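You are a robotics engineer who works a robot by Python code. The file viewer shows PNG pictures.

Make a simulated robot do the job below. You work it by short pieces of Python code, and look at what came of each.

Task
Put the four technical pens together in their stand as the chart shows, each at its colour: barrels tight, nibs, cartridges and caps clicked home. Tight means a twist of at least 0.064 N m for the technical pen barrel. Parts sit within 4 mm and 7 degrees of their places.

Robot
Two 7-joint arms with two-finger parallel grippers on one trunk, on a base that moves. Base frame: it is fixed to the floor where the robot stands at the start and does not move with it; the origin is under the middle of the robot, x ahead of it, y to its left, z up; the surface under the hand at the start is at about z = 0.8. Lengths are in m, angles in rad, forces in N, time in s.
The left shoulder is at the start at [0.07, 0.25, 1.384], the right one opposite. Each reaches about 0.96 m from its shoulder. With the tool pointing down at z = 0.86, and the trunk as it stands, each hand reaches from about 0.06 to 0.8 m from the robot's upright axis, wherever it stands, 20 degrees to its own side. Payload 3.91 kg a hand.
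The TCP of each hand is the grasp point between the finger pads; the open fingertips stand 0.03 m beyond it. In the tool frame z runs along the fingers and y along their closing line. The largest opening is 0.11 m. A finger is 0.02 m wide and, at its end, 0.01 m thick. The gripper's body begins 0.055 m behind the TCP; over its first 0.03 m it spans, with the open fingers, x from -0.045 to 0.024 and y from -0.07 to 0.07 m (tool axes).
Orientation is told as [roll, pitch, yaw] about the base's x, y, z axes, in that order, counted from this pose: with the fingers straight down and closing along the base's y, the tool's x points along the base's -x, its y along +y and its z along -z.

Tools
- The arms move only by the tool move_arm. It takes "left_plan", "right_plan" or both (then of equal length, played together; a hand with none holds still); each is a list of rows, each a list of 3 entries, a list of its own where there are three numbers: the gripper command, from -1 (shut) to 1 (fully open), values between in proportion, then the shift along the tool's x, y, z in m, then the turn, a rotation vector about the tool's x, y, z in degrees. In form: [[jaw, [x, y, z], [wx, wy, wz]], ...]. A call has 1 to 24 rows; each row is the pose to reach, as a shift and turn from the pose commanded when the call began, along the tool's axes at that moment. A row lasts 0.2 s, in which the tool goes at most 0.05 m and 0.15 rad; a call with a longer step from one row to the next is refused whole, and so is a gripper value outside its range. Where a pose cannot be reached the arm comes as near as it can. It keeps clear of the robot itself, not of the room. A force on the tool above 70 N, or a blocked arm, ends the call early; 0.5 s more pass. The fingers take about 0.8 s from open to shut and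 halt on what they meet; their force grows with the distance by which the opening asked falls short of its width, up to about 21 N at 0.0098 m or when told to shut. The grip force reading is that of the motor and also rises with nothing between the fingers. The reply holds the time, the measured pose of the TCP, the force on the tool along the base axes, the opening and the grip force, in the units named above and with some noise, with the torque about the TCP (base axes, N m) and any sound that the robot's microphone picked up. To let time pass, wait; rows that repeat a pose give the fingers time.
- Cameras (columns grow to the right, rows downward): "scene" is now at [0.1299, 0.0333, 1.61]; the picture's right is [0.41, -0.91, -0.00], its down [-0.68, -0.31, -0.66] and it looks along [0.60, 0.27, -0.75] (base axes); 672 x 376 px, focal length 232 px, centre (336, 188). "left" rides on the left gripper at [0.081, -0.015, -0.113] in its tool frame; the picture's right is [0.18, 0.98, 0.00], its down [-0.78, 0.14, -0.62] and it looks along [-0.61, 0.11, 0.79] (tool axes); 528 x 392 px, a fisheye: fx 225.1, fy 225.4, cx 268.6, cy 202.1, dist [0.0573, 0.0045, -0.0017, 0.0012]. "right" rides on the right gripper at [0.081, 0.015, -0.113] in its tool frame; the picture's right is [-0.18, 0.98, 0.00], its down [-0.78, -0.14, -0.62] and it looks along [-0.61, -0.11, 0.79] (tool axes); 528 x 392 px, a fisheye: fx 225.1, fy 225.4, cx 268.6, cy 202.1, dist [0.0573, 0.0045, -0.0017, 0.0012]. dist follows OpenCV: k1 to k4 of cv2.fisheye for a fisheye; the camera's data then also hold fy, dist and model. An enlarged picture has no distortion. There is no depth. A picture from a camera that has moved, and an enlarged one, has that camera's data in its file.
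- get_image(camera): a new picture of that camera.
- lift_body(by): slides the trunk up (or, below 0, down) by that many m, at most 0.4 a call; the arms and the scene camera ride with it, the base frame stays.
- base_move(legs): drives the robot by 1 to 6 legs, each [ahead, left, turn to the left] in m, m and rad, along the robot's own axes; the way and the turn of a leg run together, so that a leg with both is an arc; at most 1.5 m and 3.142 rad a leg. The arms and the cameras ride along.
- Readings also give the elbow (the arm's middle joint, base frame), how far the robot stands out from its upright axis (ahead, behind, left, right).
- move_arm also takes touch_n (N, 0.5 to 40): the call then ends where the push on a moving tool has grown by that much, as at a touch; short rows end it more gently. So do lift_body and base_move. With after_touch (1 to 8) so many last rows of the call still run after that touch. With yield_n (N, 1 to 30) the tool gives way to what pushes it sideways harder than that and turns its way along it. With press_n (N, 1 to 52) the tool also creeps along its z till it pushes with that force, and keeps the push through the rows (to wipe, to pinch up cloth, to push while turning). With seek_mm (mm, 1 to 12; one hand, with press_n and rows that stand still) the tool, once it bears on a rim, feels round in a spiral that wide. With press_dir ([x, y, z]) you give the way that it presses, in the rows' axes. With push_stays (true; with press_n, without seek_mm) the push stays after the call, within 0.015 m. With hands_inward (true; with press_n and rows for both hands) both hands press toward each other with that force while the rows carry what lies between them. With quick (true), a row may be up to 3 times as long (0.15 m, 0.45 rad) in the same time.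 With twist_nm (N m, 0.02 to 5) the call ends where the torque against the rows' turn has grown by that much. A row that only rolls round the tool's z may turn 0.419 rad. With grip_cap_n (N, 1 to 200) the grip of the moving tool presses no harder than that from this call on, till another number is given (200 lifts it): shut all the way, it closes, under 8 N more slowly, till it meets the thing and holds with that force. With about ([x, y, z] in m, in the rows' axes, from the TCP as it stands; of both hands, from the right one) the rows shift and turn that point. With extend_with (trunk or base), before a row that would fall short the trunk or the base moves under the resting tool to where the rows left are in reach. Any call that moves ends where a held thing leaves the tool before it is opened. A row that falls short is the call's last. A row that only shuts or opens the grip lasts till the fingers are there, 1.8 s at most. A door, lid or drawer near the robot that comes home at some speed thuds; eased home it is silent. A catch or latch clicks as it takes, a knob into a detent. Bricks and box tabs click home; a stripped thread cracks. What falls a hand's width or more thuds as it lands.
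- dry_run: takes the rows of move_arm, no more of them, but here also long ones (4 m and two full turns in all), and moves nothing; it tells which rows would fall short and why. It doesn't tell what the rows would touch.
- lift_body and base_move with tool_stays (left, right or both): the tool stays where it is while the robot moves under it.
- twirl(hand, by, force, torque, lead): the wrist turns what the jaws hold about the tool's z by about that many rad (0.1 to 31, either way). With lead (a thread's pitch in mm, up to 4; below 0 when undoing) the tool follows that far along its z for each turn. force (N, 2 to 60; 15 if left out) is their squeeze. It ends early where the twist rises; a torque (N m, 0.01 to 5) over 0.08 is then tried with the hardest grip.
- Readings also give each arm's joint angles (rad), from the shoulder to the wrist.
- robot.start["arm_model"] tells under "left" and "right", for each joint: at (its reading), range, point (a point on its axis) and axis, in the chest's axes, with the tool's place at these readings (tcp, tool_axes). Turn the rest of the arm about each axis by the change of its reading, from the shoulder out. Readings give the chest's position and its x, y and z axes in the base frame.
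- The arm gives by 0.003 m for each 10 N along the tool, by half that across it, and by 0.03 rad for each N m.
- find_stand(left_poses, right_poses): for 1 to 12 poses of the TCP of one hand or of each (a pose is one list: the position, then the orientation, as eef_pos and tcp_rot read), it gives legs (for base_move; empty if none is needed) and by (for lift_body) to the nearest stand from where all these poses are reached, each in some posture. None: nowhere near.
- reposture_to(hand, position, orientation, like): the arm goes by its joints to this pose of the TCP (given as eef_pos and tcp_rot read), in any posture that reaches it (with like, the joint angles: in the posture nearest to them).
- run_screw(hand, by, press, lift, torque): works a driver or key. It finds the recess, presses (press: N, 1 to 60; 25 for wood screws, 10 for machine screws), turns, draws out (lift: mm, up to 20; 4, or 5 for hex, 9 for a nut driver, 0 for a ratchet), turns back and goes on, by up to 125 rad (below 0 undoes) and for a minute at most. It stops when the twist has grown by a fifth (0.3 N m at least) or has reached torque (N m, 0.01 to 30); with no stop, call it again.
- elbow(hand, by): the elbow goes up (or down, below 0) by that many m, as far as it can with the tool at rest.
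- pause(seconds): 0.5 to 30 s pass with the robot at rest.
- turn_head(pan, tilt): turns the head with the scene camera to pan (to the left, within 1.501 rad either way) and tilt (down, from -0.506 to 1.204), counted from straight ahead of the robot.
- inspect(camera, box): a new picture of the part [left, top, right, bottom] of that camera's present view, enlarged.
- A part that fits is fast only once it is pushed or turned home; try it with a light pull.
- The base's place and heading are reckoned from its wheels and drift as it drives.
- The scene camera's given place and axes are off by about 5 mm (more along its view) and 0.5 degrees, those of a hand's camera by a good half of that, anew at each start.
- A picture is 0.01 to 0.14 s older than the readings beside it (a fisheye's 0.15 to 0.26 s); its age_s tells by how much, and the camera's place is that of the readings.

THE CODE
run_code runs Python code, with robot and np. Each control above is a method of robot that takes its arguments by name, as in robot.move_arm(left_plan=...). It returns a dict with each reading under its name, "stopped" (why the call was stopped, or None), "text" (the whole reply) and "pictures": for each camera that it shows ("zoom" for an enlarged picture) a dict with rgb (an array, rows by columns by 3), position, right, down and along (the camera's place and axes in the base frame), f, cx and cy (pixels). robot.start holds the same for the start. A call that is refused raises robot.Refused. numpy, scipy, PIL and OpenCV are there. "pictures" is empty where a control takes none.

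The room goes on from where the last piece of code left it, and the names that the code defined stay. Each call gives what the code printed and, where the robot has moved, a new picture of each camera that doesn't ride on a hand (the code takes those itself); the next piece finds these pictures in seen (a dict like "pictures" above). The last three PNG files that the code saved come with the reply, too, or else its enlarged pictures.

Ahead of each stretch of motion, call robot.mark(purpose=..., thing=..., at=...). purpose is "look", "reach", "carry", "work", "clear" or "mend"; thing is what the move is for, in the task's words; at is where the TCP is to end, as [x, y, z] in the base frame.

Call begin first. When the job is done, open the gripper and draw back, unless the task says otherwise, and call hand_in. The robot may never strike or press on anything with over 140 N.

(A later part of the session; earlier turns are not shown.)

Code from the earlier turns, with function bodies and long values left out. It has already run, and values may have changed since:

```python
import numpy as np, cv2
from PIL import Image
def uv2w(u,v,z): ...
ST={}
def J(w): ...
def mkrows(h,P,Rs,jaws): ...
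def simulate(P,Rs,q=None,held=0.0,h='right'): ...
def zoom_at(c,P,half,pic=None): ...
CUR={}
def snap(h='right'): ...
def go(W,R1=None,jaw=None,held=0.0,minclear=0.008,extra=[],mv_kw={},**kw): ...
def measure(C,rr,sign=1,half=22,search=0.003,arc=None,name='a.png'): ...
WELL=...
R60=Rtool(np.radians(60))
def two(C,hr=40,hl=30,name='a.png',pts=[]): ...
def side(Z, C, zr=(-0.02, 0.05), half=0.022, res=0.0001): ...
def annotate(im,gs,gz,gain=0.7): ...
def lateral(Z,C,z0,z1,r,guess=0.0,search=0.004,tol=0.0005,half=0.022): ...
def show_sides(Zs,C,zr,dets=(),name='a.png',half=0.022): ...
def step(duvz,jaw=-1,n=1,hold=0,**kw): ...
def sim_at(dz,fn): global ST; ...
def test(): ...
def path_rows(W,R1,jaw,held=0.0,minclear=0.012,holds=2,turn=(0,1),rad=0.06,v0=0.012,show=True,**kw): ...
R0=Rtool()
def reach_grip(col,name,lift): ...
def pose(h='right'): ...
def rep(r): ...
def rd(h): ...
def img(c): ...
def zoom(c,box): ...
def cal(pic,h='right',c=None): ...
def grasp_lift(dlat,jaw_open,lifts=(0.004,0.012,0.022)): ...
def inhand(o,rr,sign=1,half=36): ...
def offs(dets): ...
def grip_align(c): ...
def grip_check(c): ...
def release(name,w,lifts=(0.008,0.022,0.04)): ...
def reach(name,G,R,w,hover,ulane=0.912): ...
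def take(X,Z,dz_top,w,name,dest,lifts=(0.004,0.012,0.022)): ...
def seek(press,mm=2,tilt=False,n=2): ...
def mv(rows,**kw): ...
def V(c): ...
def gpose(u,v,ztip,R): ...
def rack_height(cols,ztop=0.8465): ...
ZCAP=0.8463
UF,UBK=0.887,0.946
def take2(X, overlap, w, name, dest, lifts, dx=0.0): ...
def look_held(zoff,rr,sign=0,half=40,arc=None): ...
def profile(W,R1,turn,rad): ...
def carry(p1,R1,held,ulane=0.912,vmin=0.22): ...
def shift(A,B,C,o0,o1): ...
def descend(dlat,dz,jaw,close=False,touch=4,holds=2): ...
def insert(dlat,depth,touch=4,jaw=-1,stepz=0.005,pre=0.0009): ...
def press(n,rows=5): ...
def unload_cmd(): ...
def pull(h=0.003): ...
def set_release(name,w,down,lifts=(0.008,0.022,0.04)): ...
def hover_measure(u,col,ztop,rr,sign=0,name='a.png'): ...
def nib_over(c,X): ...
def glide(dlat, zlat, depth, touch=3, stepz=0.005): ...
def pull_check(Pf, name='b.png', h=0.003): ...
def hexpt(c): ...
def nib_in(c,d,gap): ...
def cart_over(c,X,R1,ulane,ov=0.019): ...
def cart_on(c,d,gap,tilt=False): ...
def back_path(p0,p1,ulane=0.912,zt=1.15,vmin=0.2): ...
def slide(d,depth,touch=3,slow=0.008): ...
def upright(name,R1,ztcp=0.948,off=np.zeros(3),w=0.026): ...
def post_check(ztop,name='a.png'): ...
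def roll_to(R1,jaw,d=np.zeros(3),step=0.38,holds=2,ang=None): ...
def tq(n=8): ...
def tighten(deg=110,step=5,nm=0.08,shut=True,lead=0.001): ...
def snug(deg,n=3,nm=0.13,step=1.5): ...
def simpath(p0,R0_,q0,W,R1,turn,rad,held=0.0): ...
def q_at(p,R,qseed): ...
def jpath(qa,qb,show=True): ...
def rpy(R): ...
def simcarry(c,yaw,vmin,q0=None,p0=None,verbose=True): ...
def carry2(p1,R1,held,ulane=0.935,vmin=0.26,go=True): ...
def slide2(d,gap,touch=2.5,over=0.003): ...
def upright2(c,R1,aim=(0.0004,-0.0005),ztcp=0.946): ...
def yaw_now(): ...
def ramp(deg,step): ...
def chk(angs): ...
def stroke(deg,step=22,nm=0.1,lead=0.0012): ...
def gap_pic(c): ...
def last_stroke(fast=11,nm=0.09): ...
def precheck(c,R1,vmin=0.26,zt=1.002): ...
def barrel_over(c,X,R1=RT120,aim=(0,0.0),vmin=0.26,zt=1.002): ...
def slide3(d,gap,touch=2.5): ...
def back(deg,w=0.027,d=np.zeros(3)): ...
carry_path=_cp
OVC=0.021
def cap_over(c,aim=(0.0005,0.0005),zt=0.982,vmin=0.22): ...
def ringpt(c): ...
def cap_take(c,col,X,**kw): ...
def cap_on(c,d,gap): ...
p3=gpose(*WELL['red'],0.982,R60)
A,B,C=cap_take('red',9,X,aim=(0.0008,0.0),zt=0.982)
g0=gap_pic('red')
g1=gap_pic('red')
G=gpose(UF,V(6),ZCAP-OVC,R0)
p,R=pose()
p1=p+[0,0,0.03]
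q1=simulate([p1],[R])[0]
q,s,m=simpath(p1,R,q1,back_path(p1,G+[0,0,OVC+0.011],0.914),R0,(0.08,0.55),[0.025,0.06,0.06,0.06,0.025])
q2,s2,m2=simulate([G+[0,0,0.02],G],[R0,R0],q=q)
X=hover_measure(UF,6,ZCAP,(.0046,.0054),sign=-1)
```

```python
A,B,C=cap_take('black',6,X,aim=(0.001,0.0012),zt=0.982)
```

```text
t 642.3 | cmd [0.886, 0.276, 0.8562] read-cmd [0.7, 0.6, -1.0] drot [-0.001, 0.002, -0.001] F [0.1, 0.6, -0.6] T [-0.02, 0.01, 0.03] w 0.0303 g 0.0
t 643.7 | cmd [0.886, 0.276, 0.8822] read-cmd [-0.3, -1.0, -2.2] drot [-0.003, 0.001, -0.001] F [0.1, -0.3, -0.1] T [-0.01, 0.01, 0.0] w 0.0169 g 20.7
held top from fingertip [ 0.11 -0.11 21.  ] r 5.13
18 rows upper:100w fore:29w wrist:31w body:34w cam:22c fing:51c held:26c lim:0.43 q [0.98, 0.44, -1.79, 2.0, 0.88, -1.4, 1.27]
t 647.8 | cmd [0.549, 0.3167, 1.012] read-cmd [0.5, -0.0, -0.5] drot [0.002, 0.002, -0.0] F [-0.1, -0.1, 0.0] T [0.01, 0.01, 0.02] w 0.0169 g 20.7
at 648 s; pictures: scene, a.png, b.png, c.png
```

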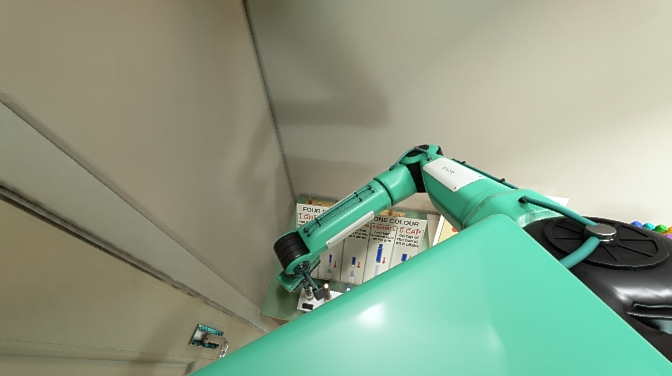

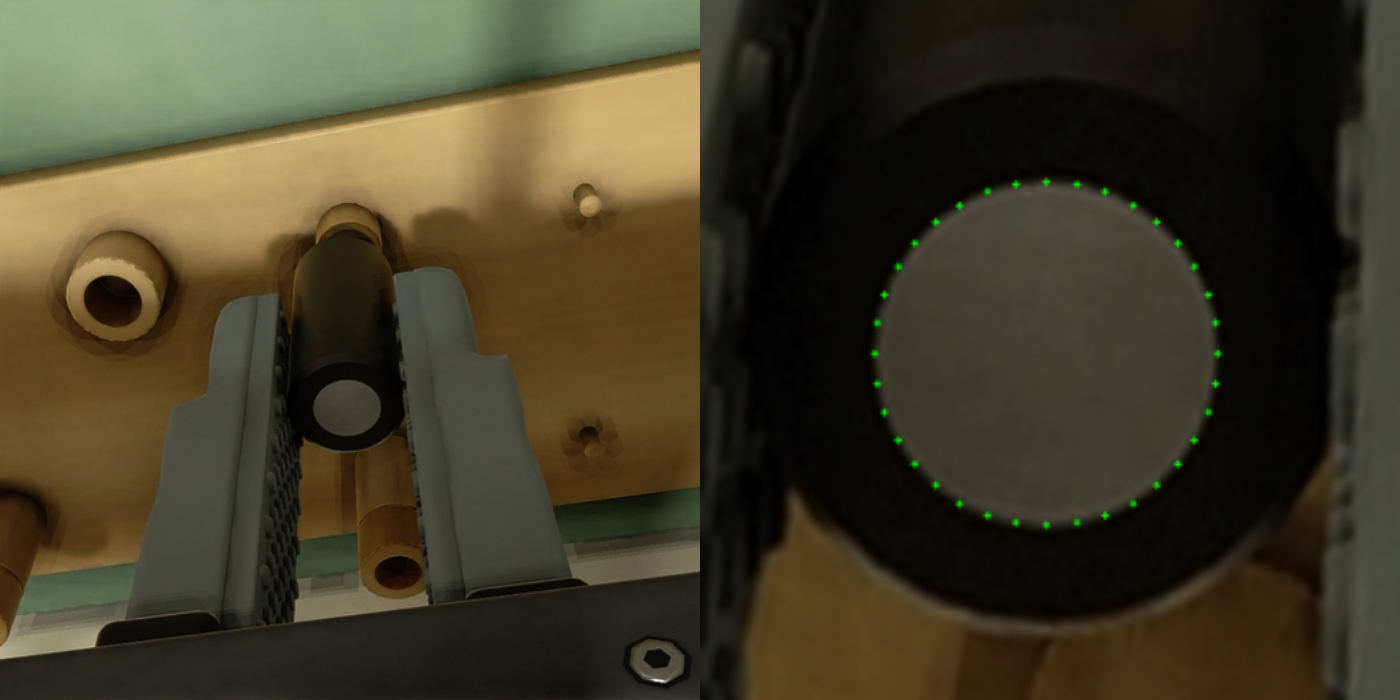

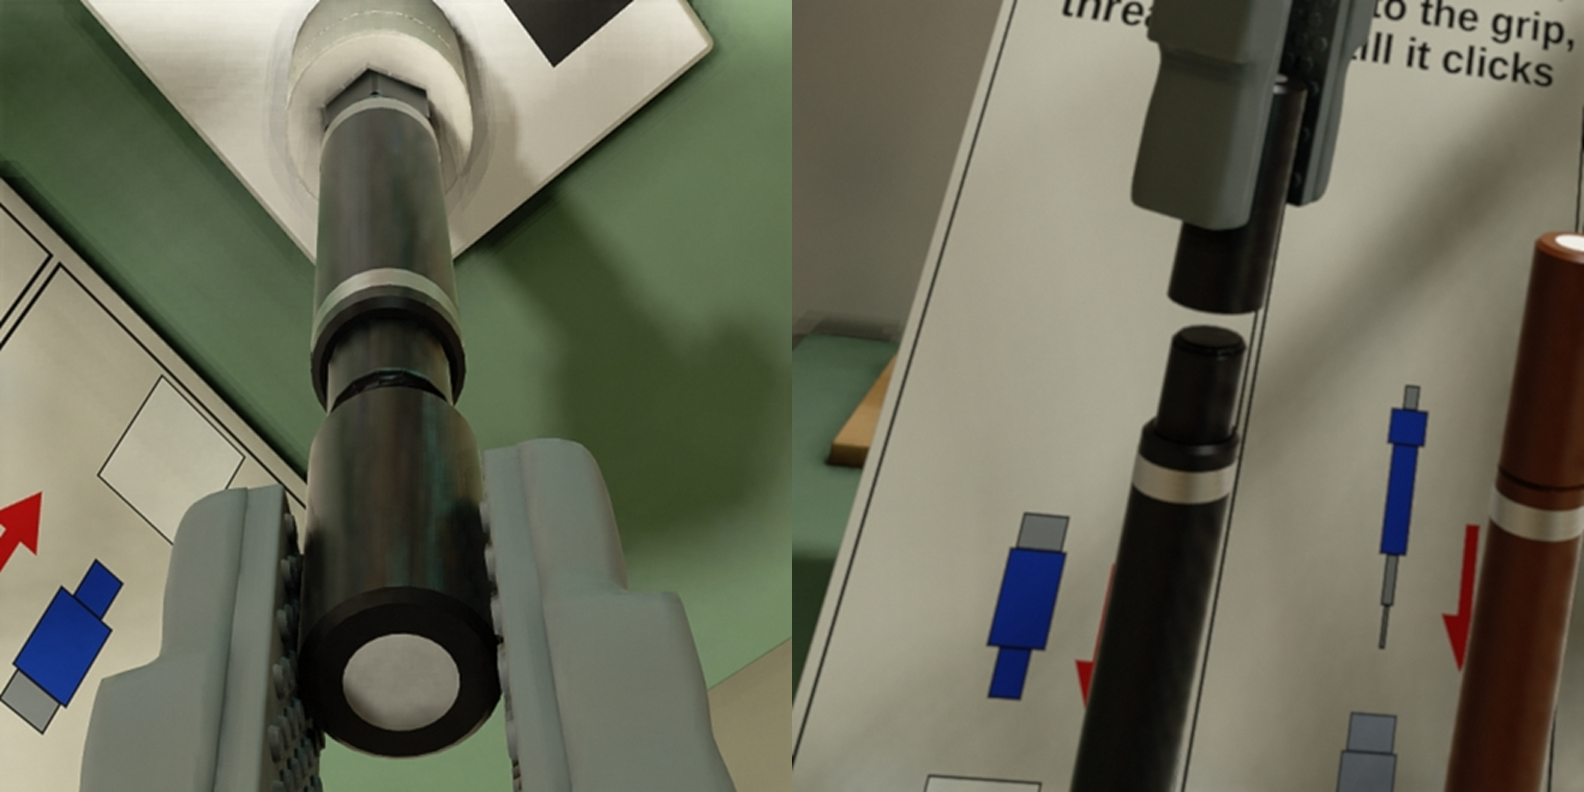

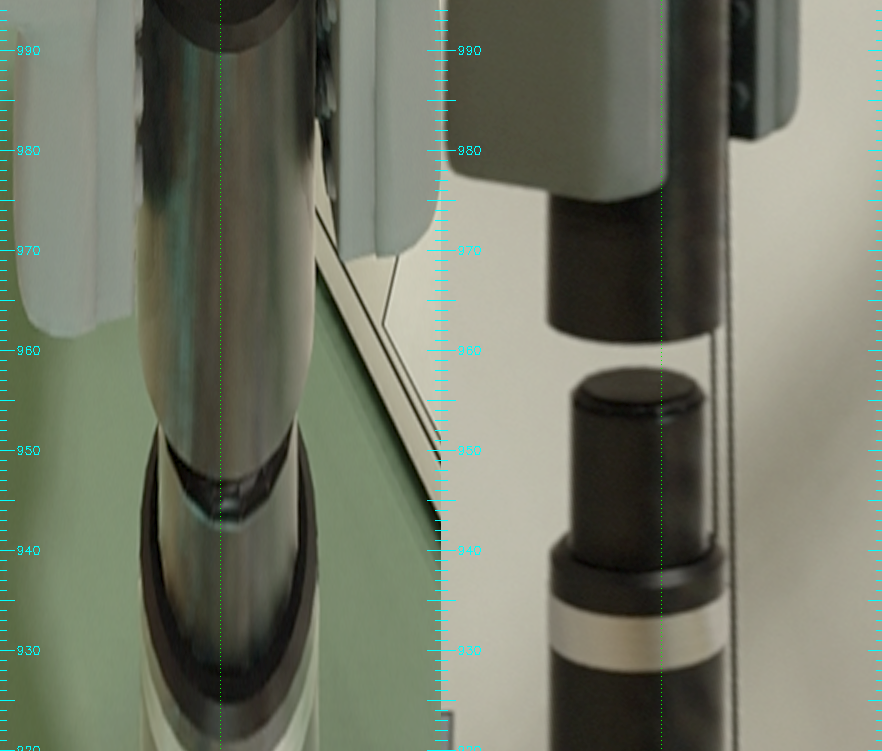

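```python
g0=gap_pic('black')
print(cap_on('black',shift(A,B,C,-0.2,-0.4)*0.9,0.008)); g1=gap_pic('black')
Image.fromarray(np.hstack([g0,g1])).save('d.png')
```

```text
shift [-0.05 -0.4   0.  ]
t 651.5 | cmd [0.549, 0.3163, 0.9898] read-cmd [-0.8, 0.1, -0.5] drot [0.001, 0.0, -0.001] F [0.3, -0.2, -0.6] T [-0.12, -0.1, -0.01] w 0.0169 g 21.5
   >> heard: snap
   >> stopped in row 16 (right hand): the force on the tool changed by as much as was asked; the commanded pose now lies on the row's line, as far along as the tool got
t 652.3 | cmd [0.549, 0.3163, 0.9933] read-cmd [0.4, 0.7, -0.5] drot [-0.0, 0.002, -0.0] F [1.0, -1.5, 0.0] T [-0.14, -0.01, -0.01] w 0.0169 g 21.0
part beneath slid in the picture by [-0.1  0. ] mm, match 0.99
True
at 652 s; pictures: scene, c.png, b.png, d.png
```

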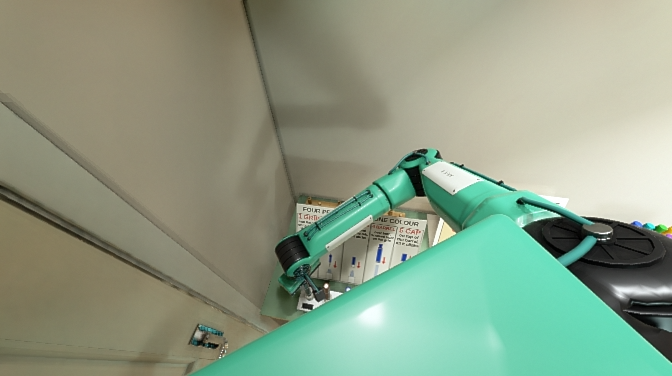

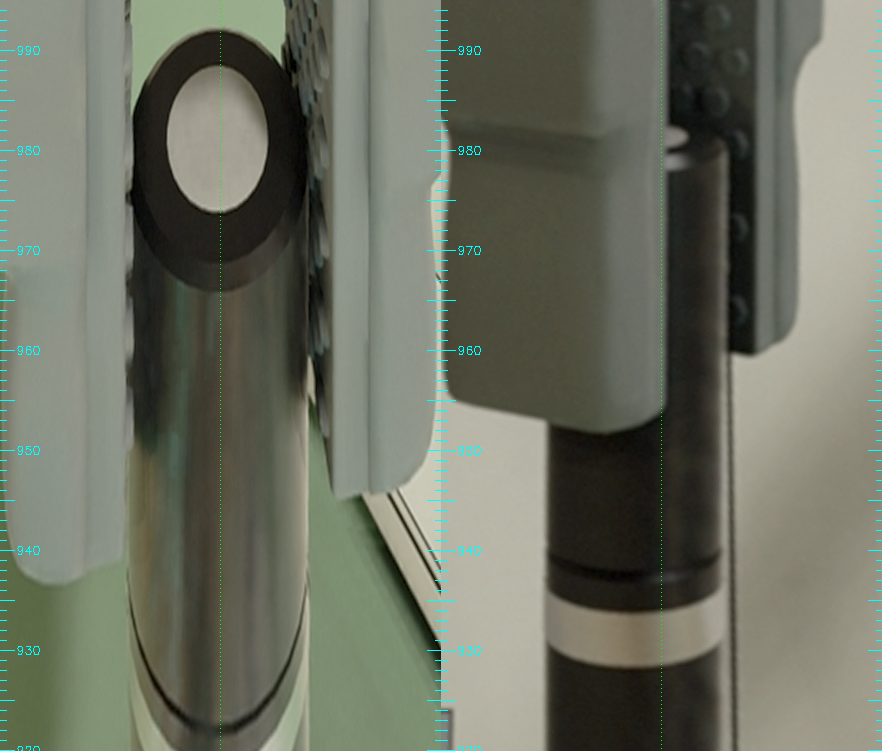

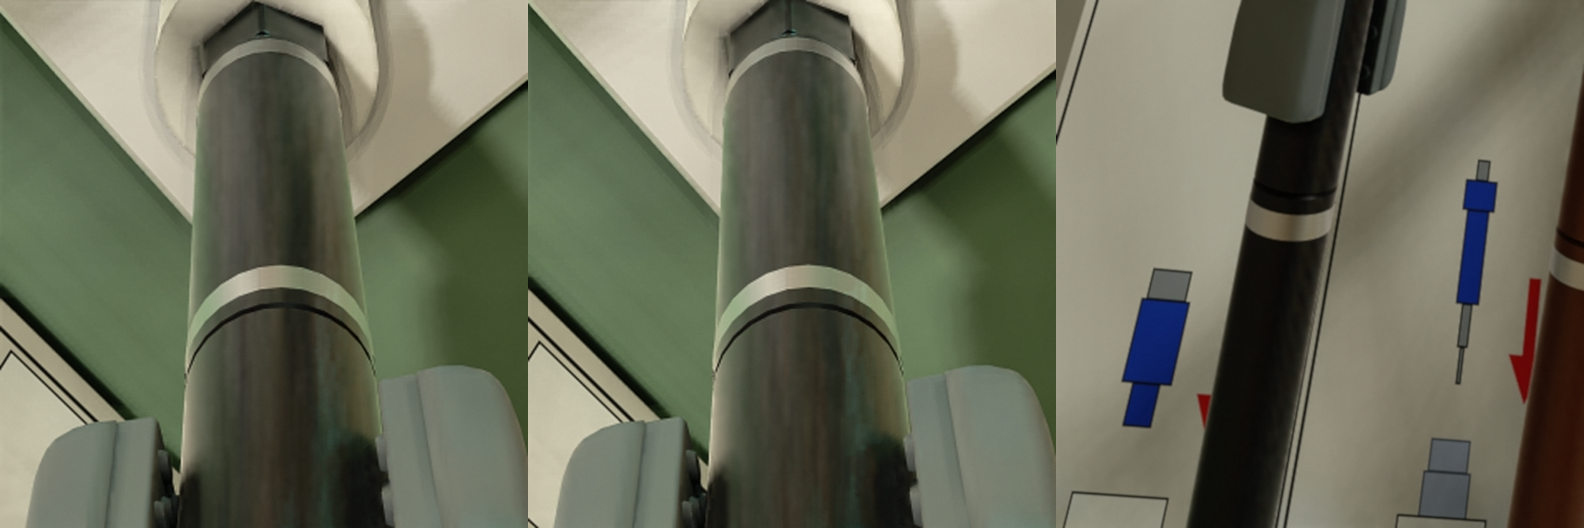

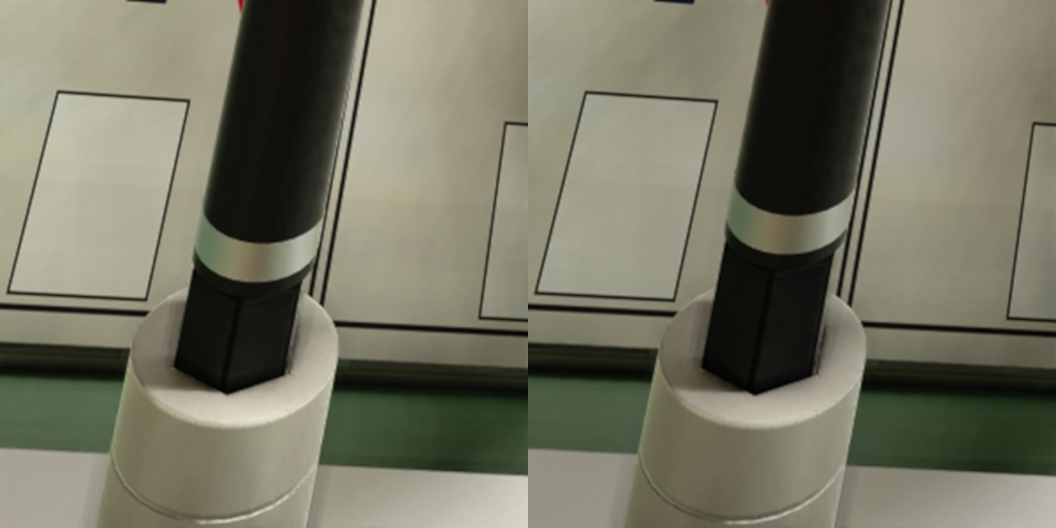

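```python
p,R=pose(); a=p-[0,0,0.004]; lifts=(0.006,0.018,0.036,0.062,0.092,0.118,0.135,0.14)
P=[a,a]+[a+[0,0,z] for z in lifts]; jw=[-1]+[J(0.03)]*4+[J(0.05),J(0.075),1,1,1]
print(simulate(P,[R]*len(P))[1])
robot.mark(purpose='clear',thing='black cap',at=P[-1].tolist())
r=mv(mkrows('right',P,[R]*len(P),jw))
snap('left'); Z=zoom_at('left',uv2w(0.548,0.225,0.90),88,CUR['left'])
snap('right'); Image.fromarray(np.hstack([cv2.resize(Z['rgb'][::-1,::-1],(800,800),interpolation=cv2.INTER_CUBIC),cv2.resize(CUR['right']['rgb'],(1078,800))])).save('a.png')
ims=[];tops=[]
for c in('black','brown','blue','red'):
    C=uv2w(*WELL[c],0.91); Zc=cal(zoom_at('left',C,62,CUR['left']),'left'); im,gs,gz,e,d=side(Zc,C,(-0.075,0.08),half=0.018,res=0.00015); ims.append(im)
Image.fromarray(np.hstack(ims)).save('b.png')
Zs=zoom('scene',[250,150,672,376]); Image.fromarray(Zs['rgb']).save('c.png')
```

```text
upper:120w fore:127c wrist:148l body:105c cam:216c fing:112c held:136c lim:0.32
t 655.1 | cmd [0.549, 0.3163, 1.1293] read-cmd [0.3, -0.9, -1.6] drot [-0.002, 0.005, -0.001] F [0.0, 0.2, -0.2] T [-0.01, -0.01, -0.03] w 0.1098 g 0.1
at 655 s; pictures: scene, a.png, b.png, c.png
```

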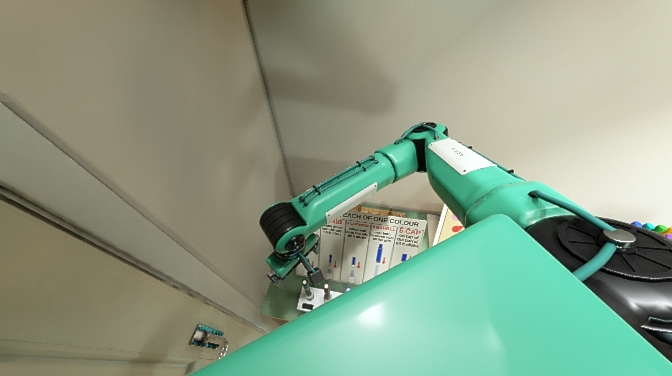

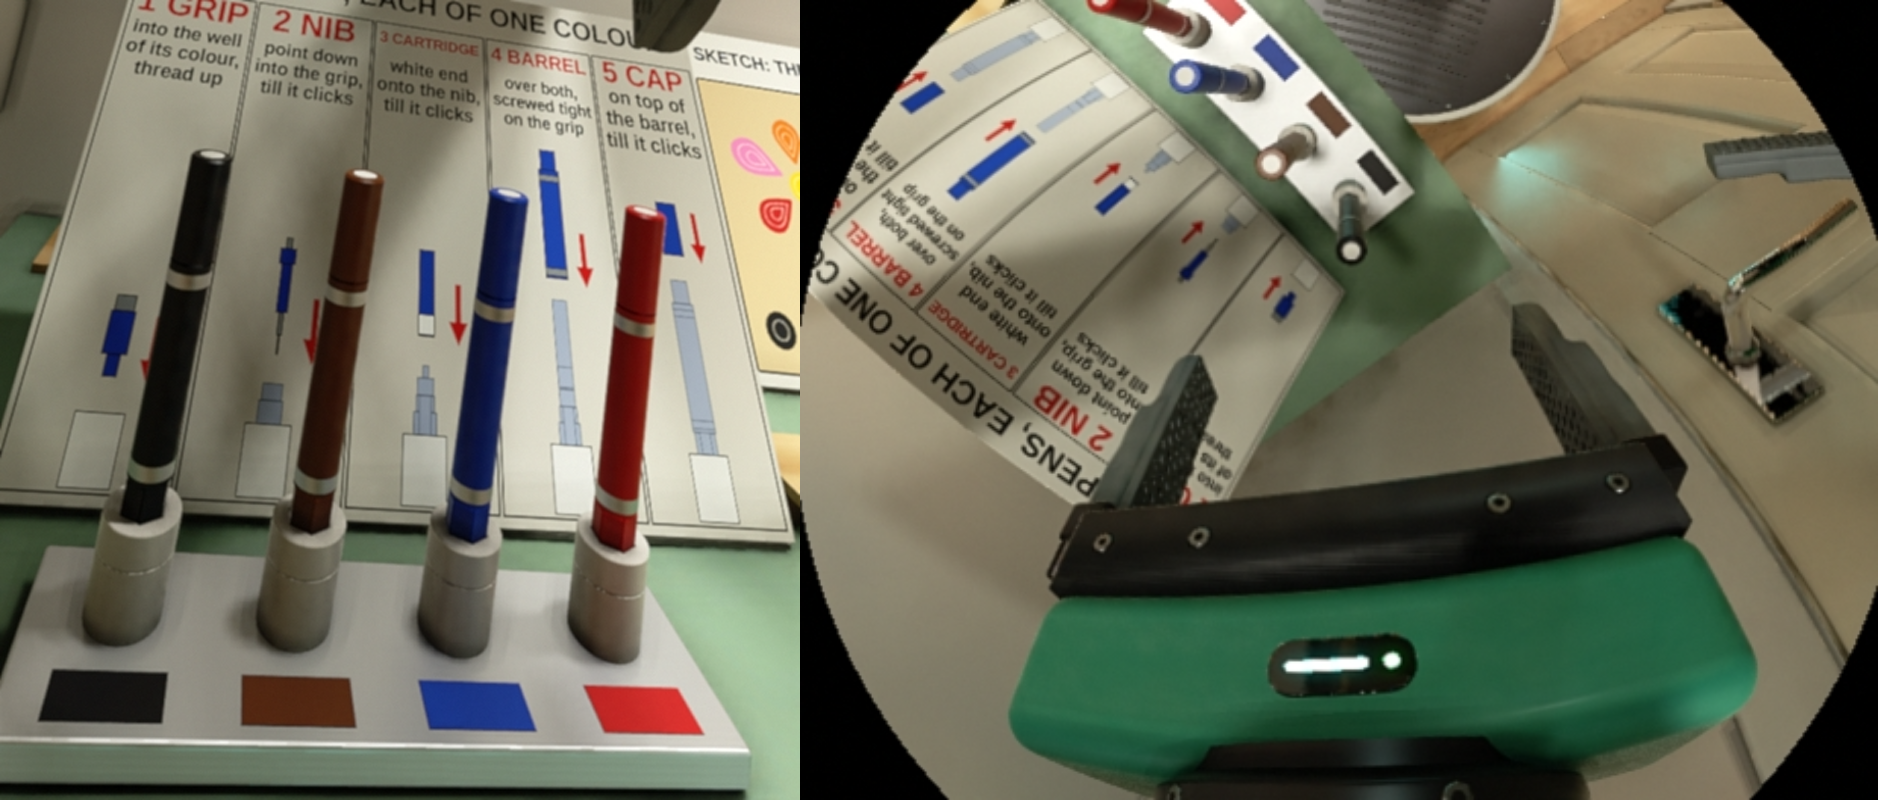

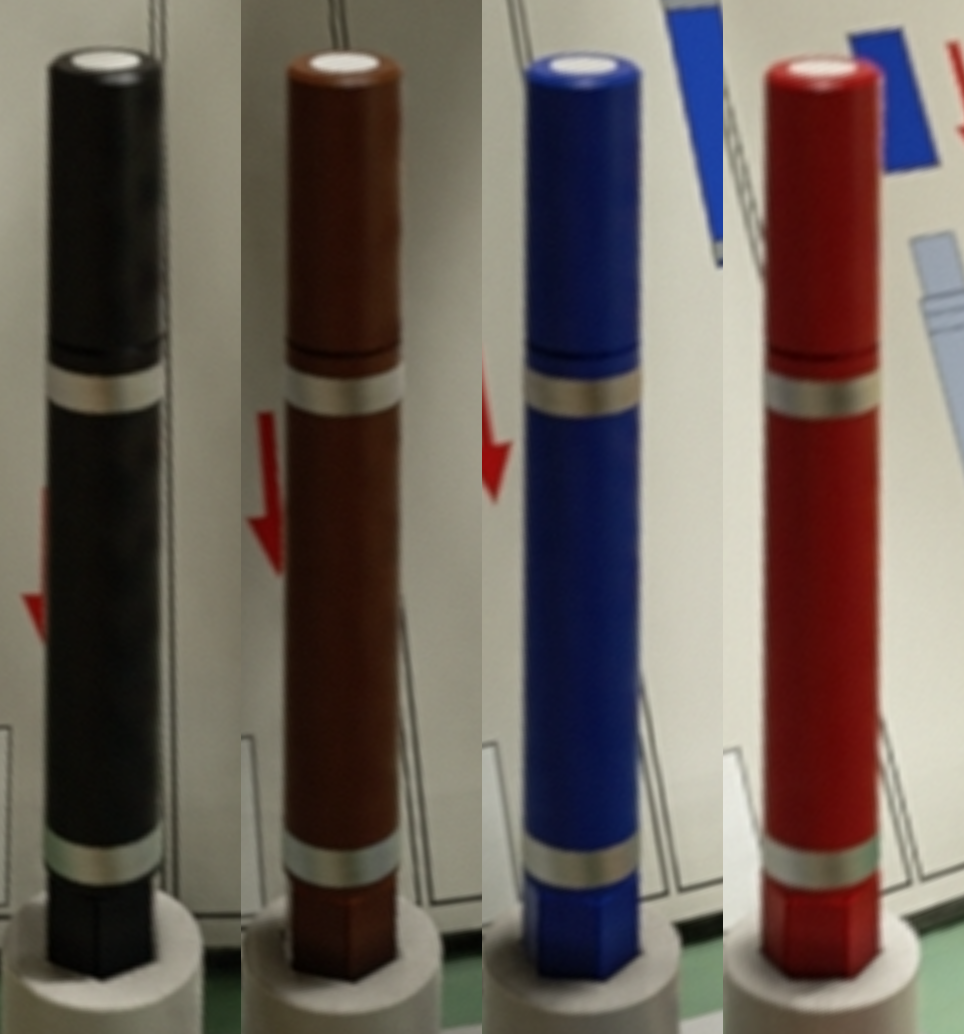

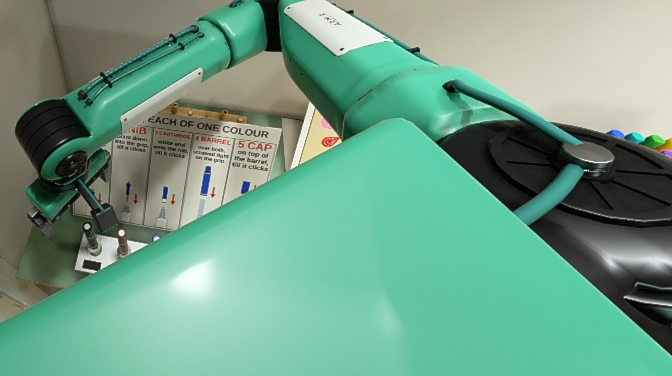

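Request:
hand_in()

```text
Handed in.
```

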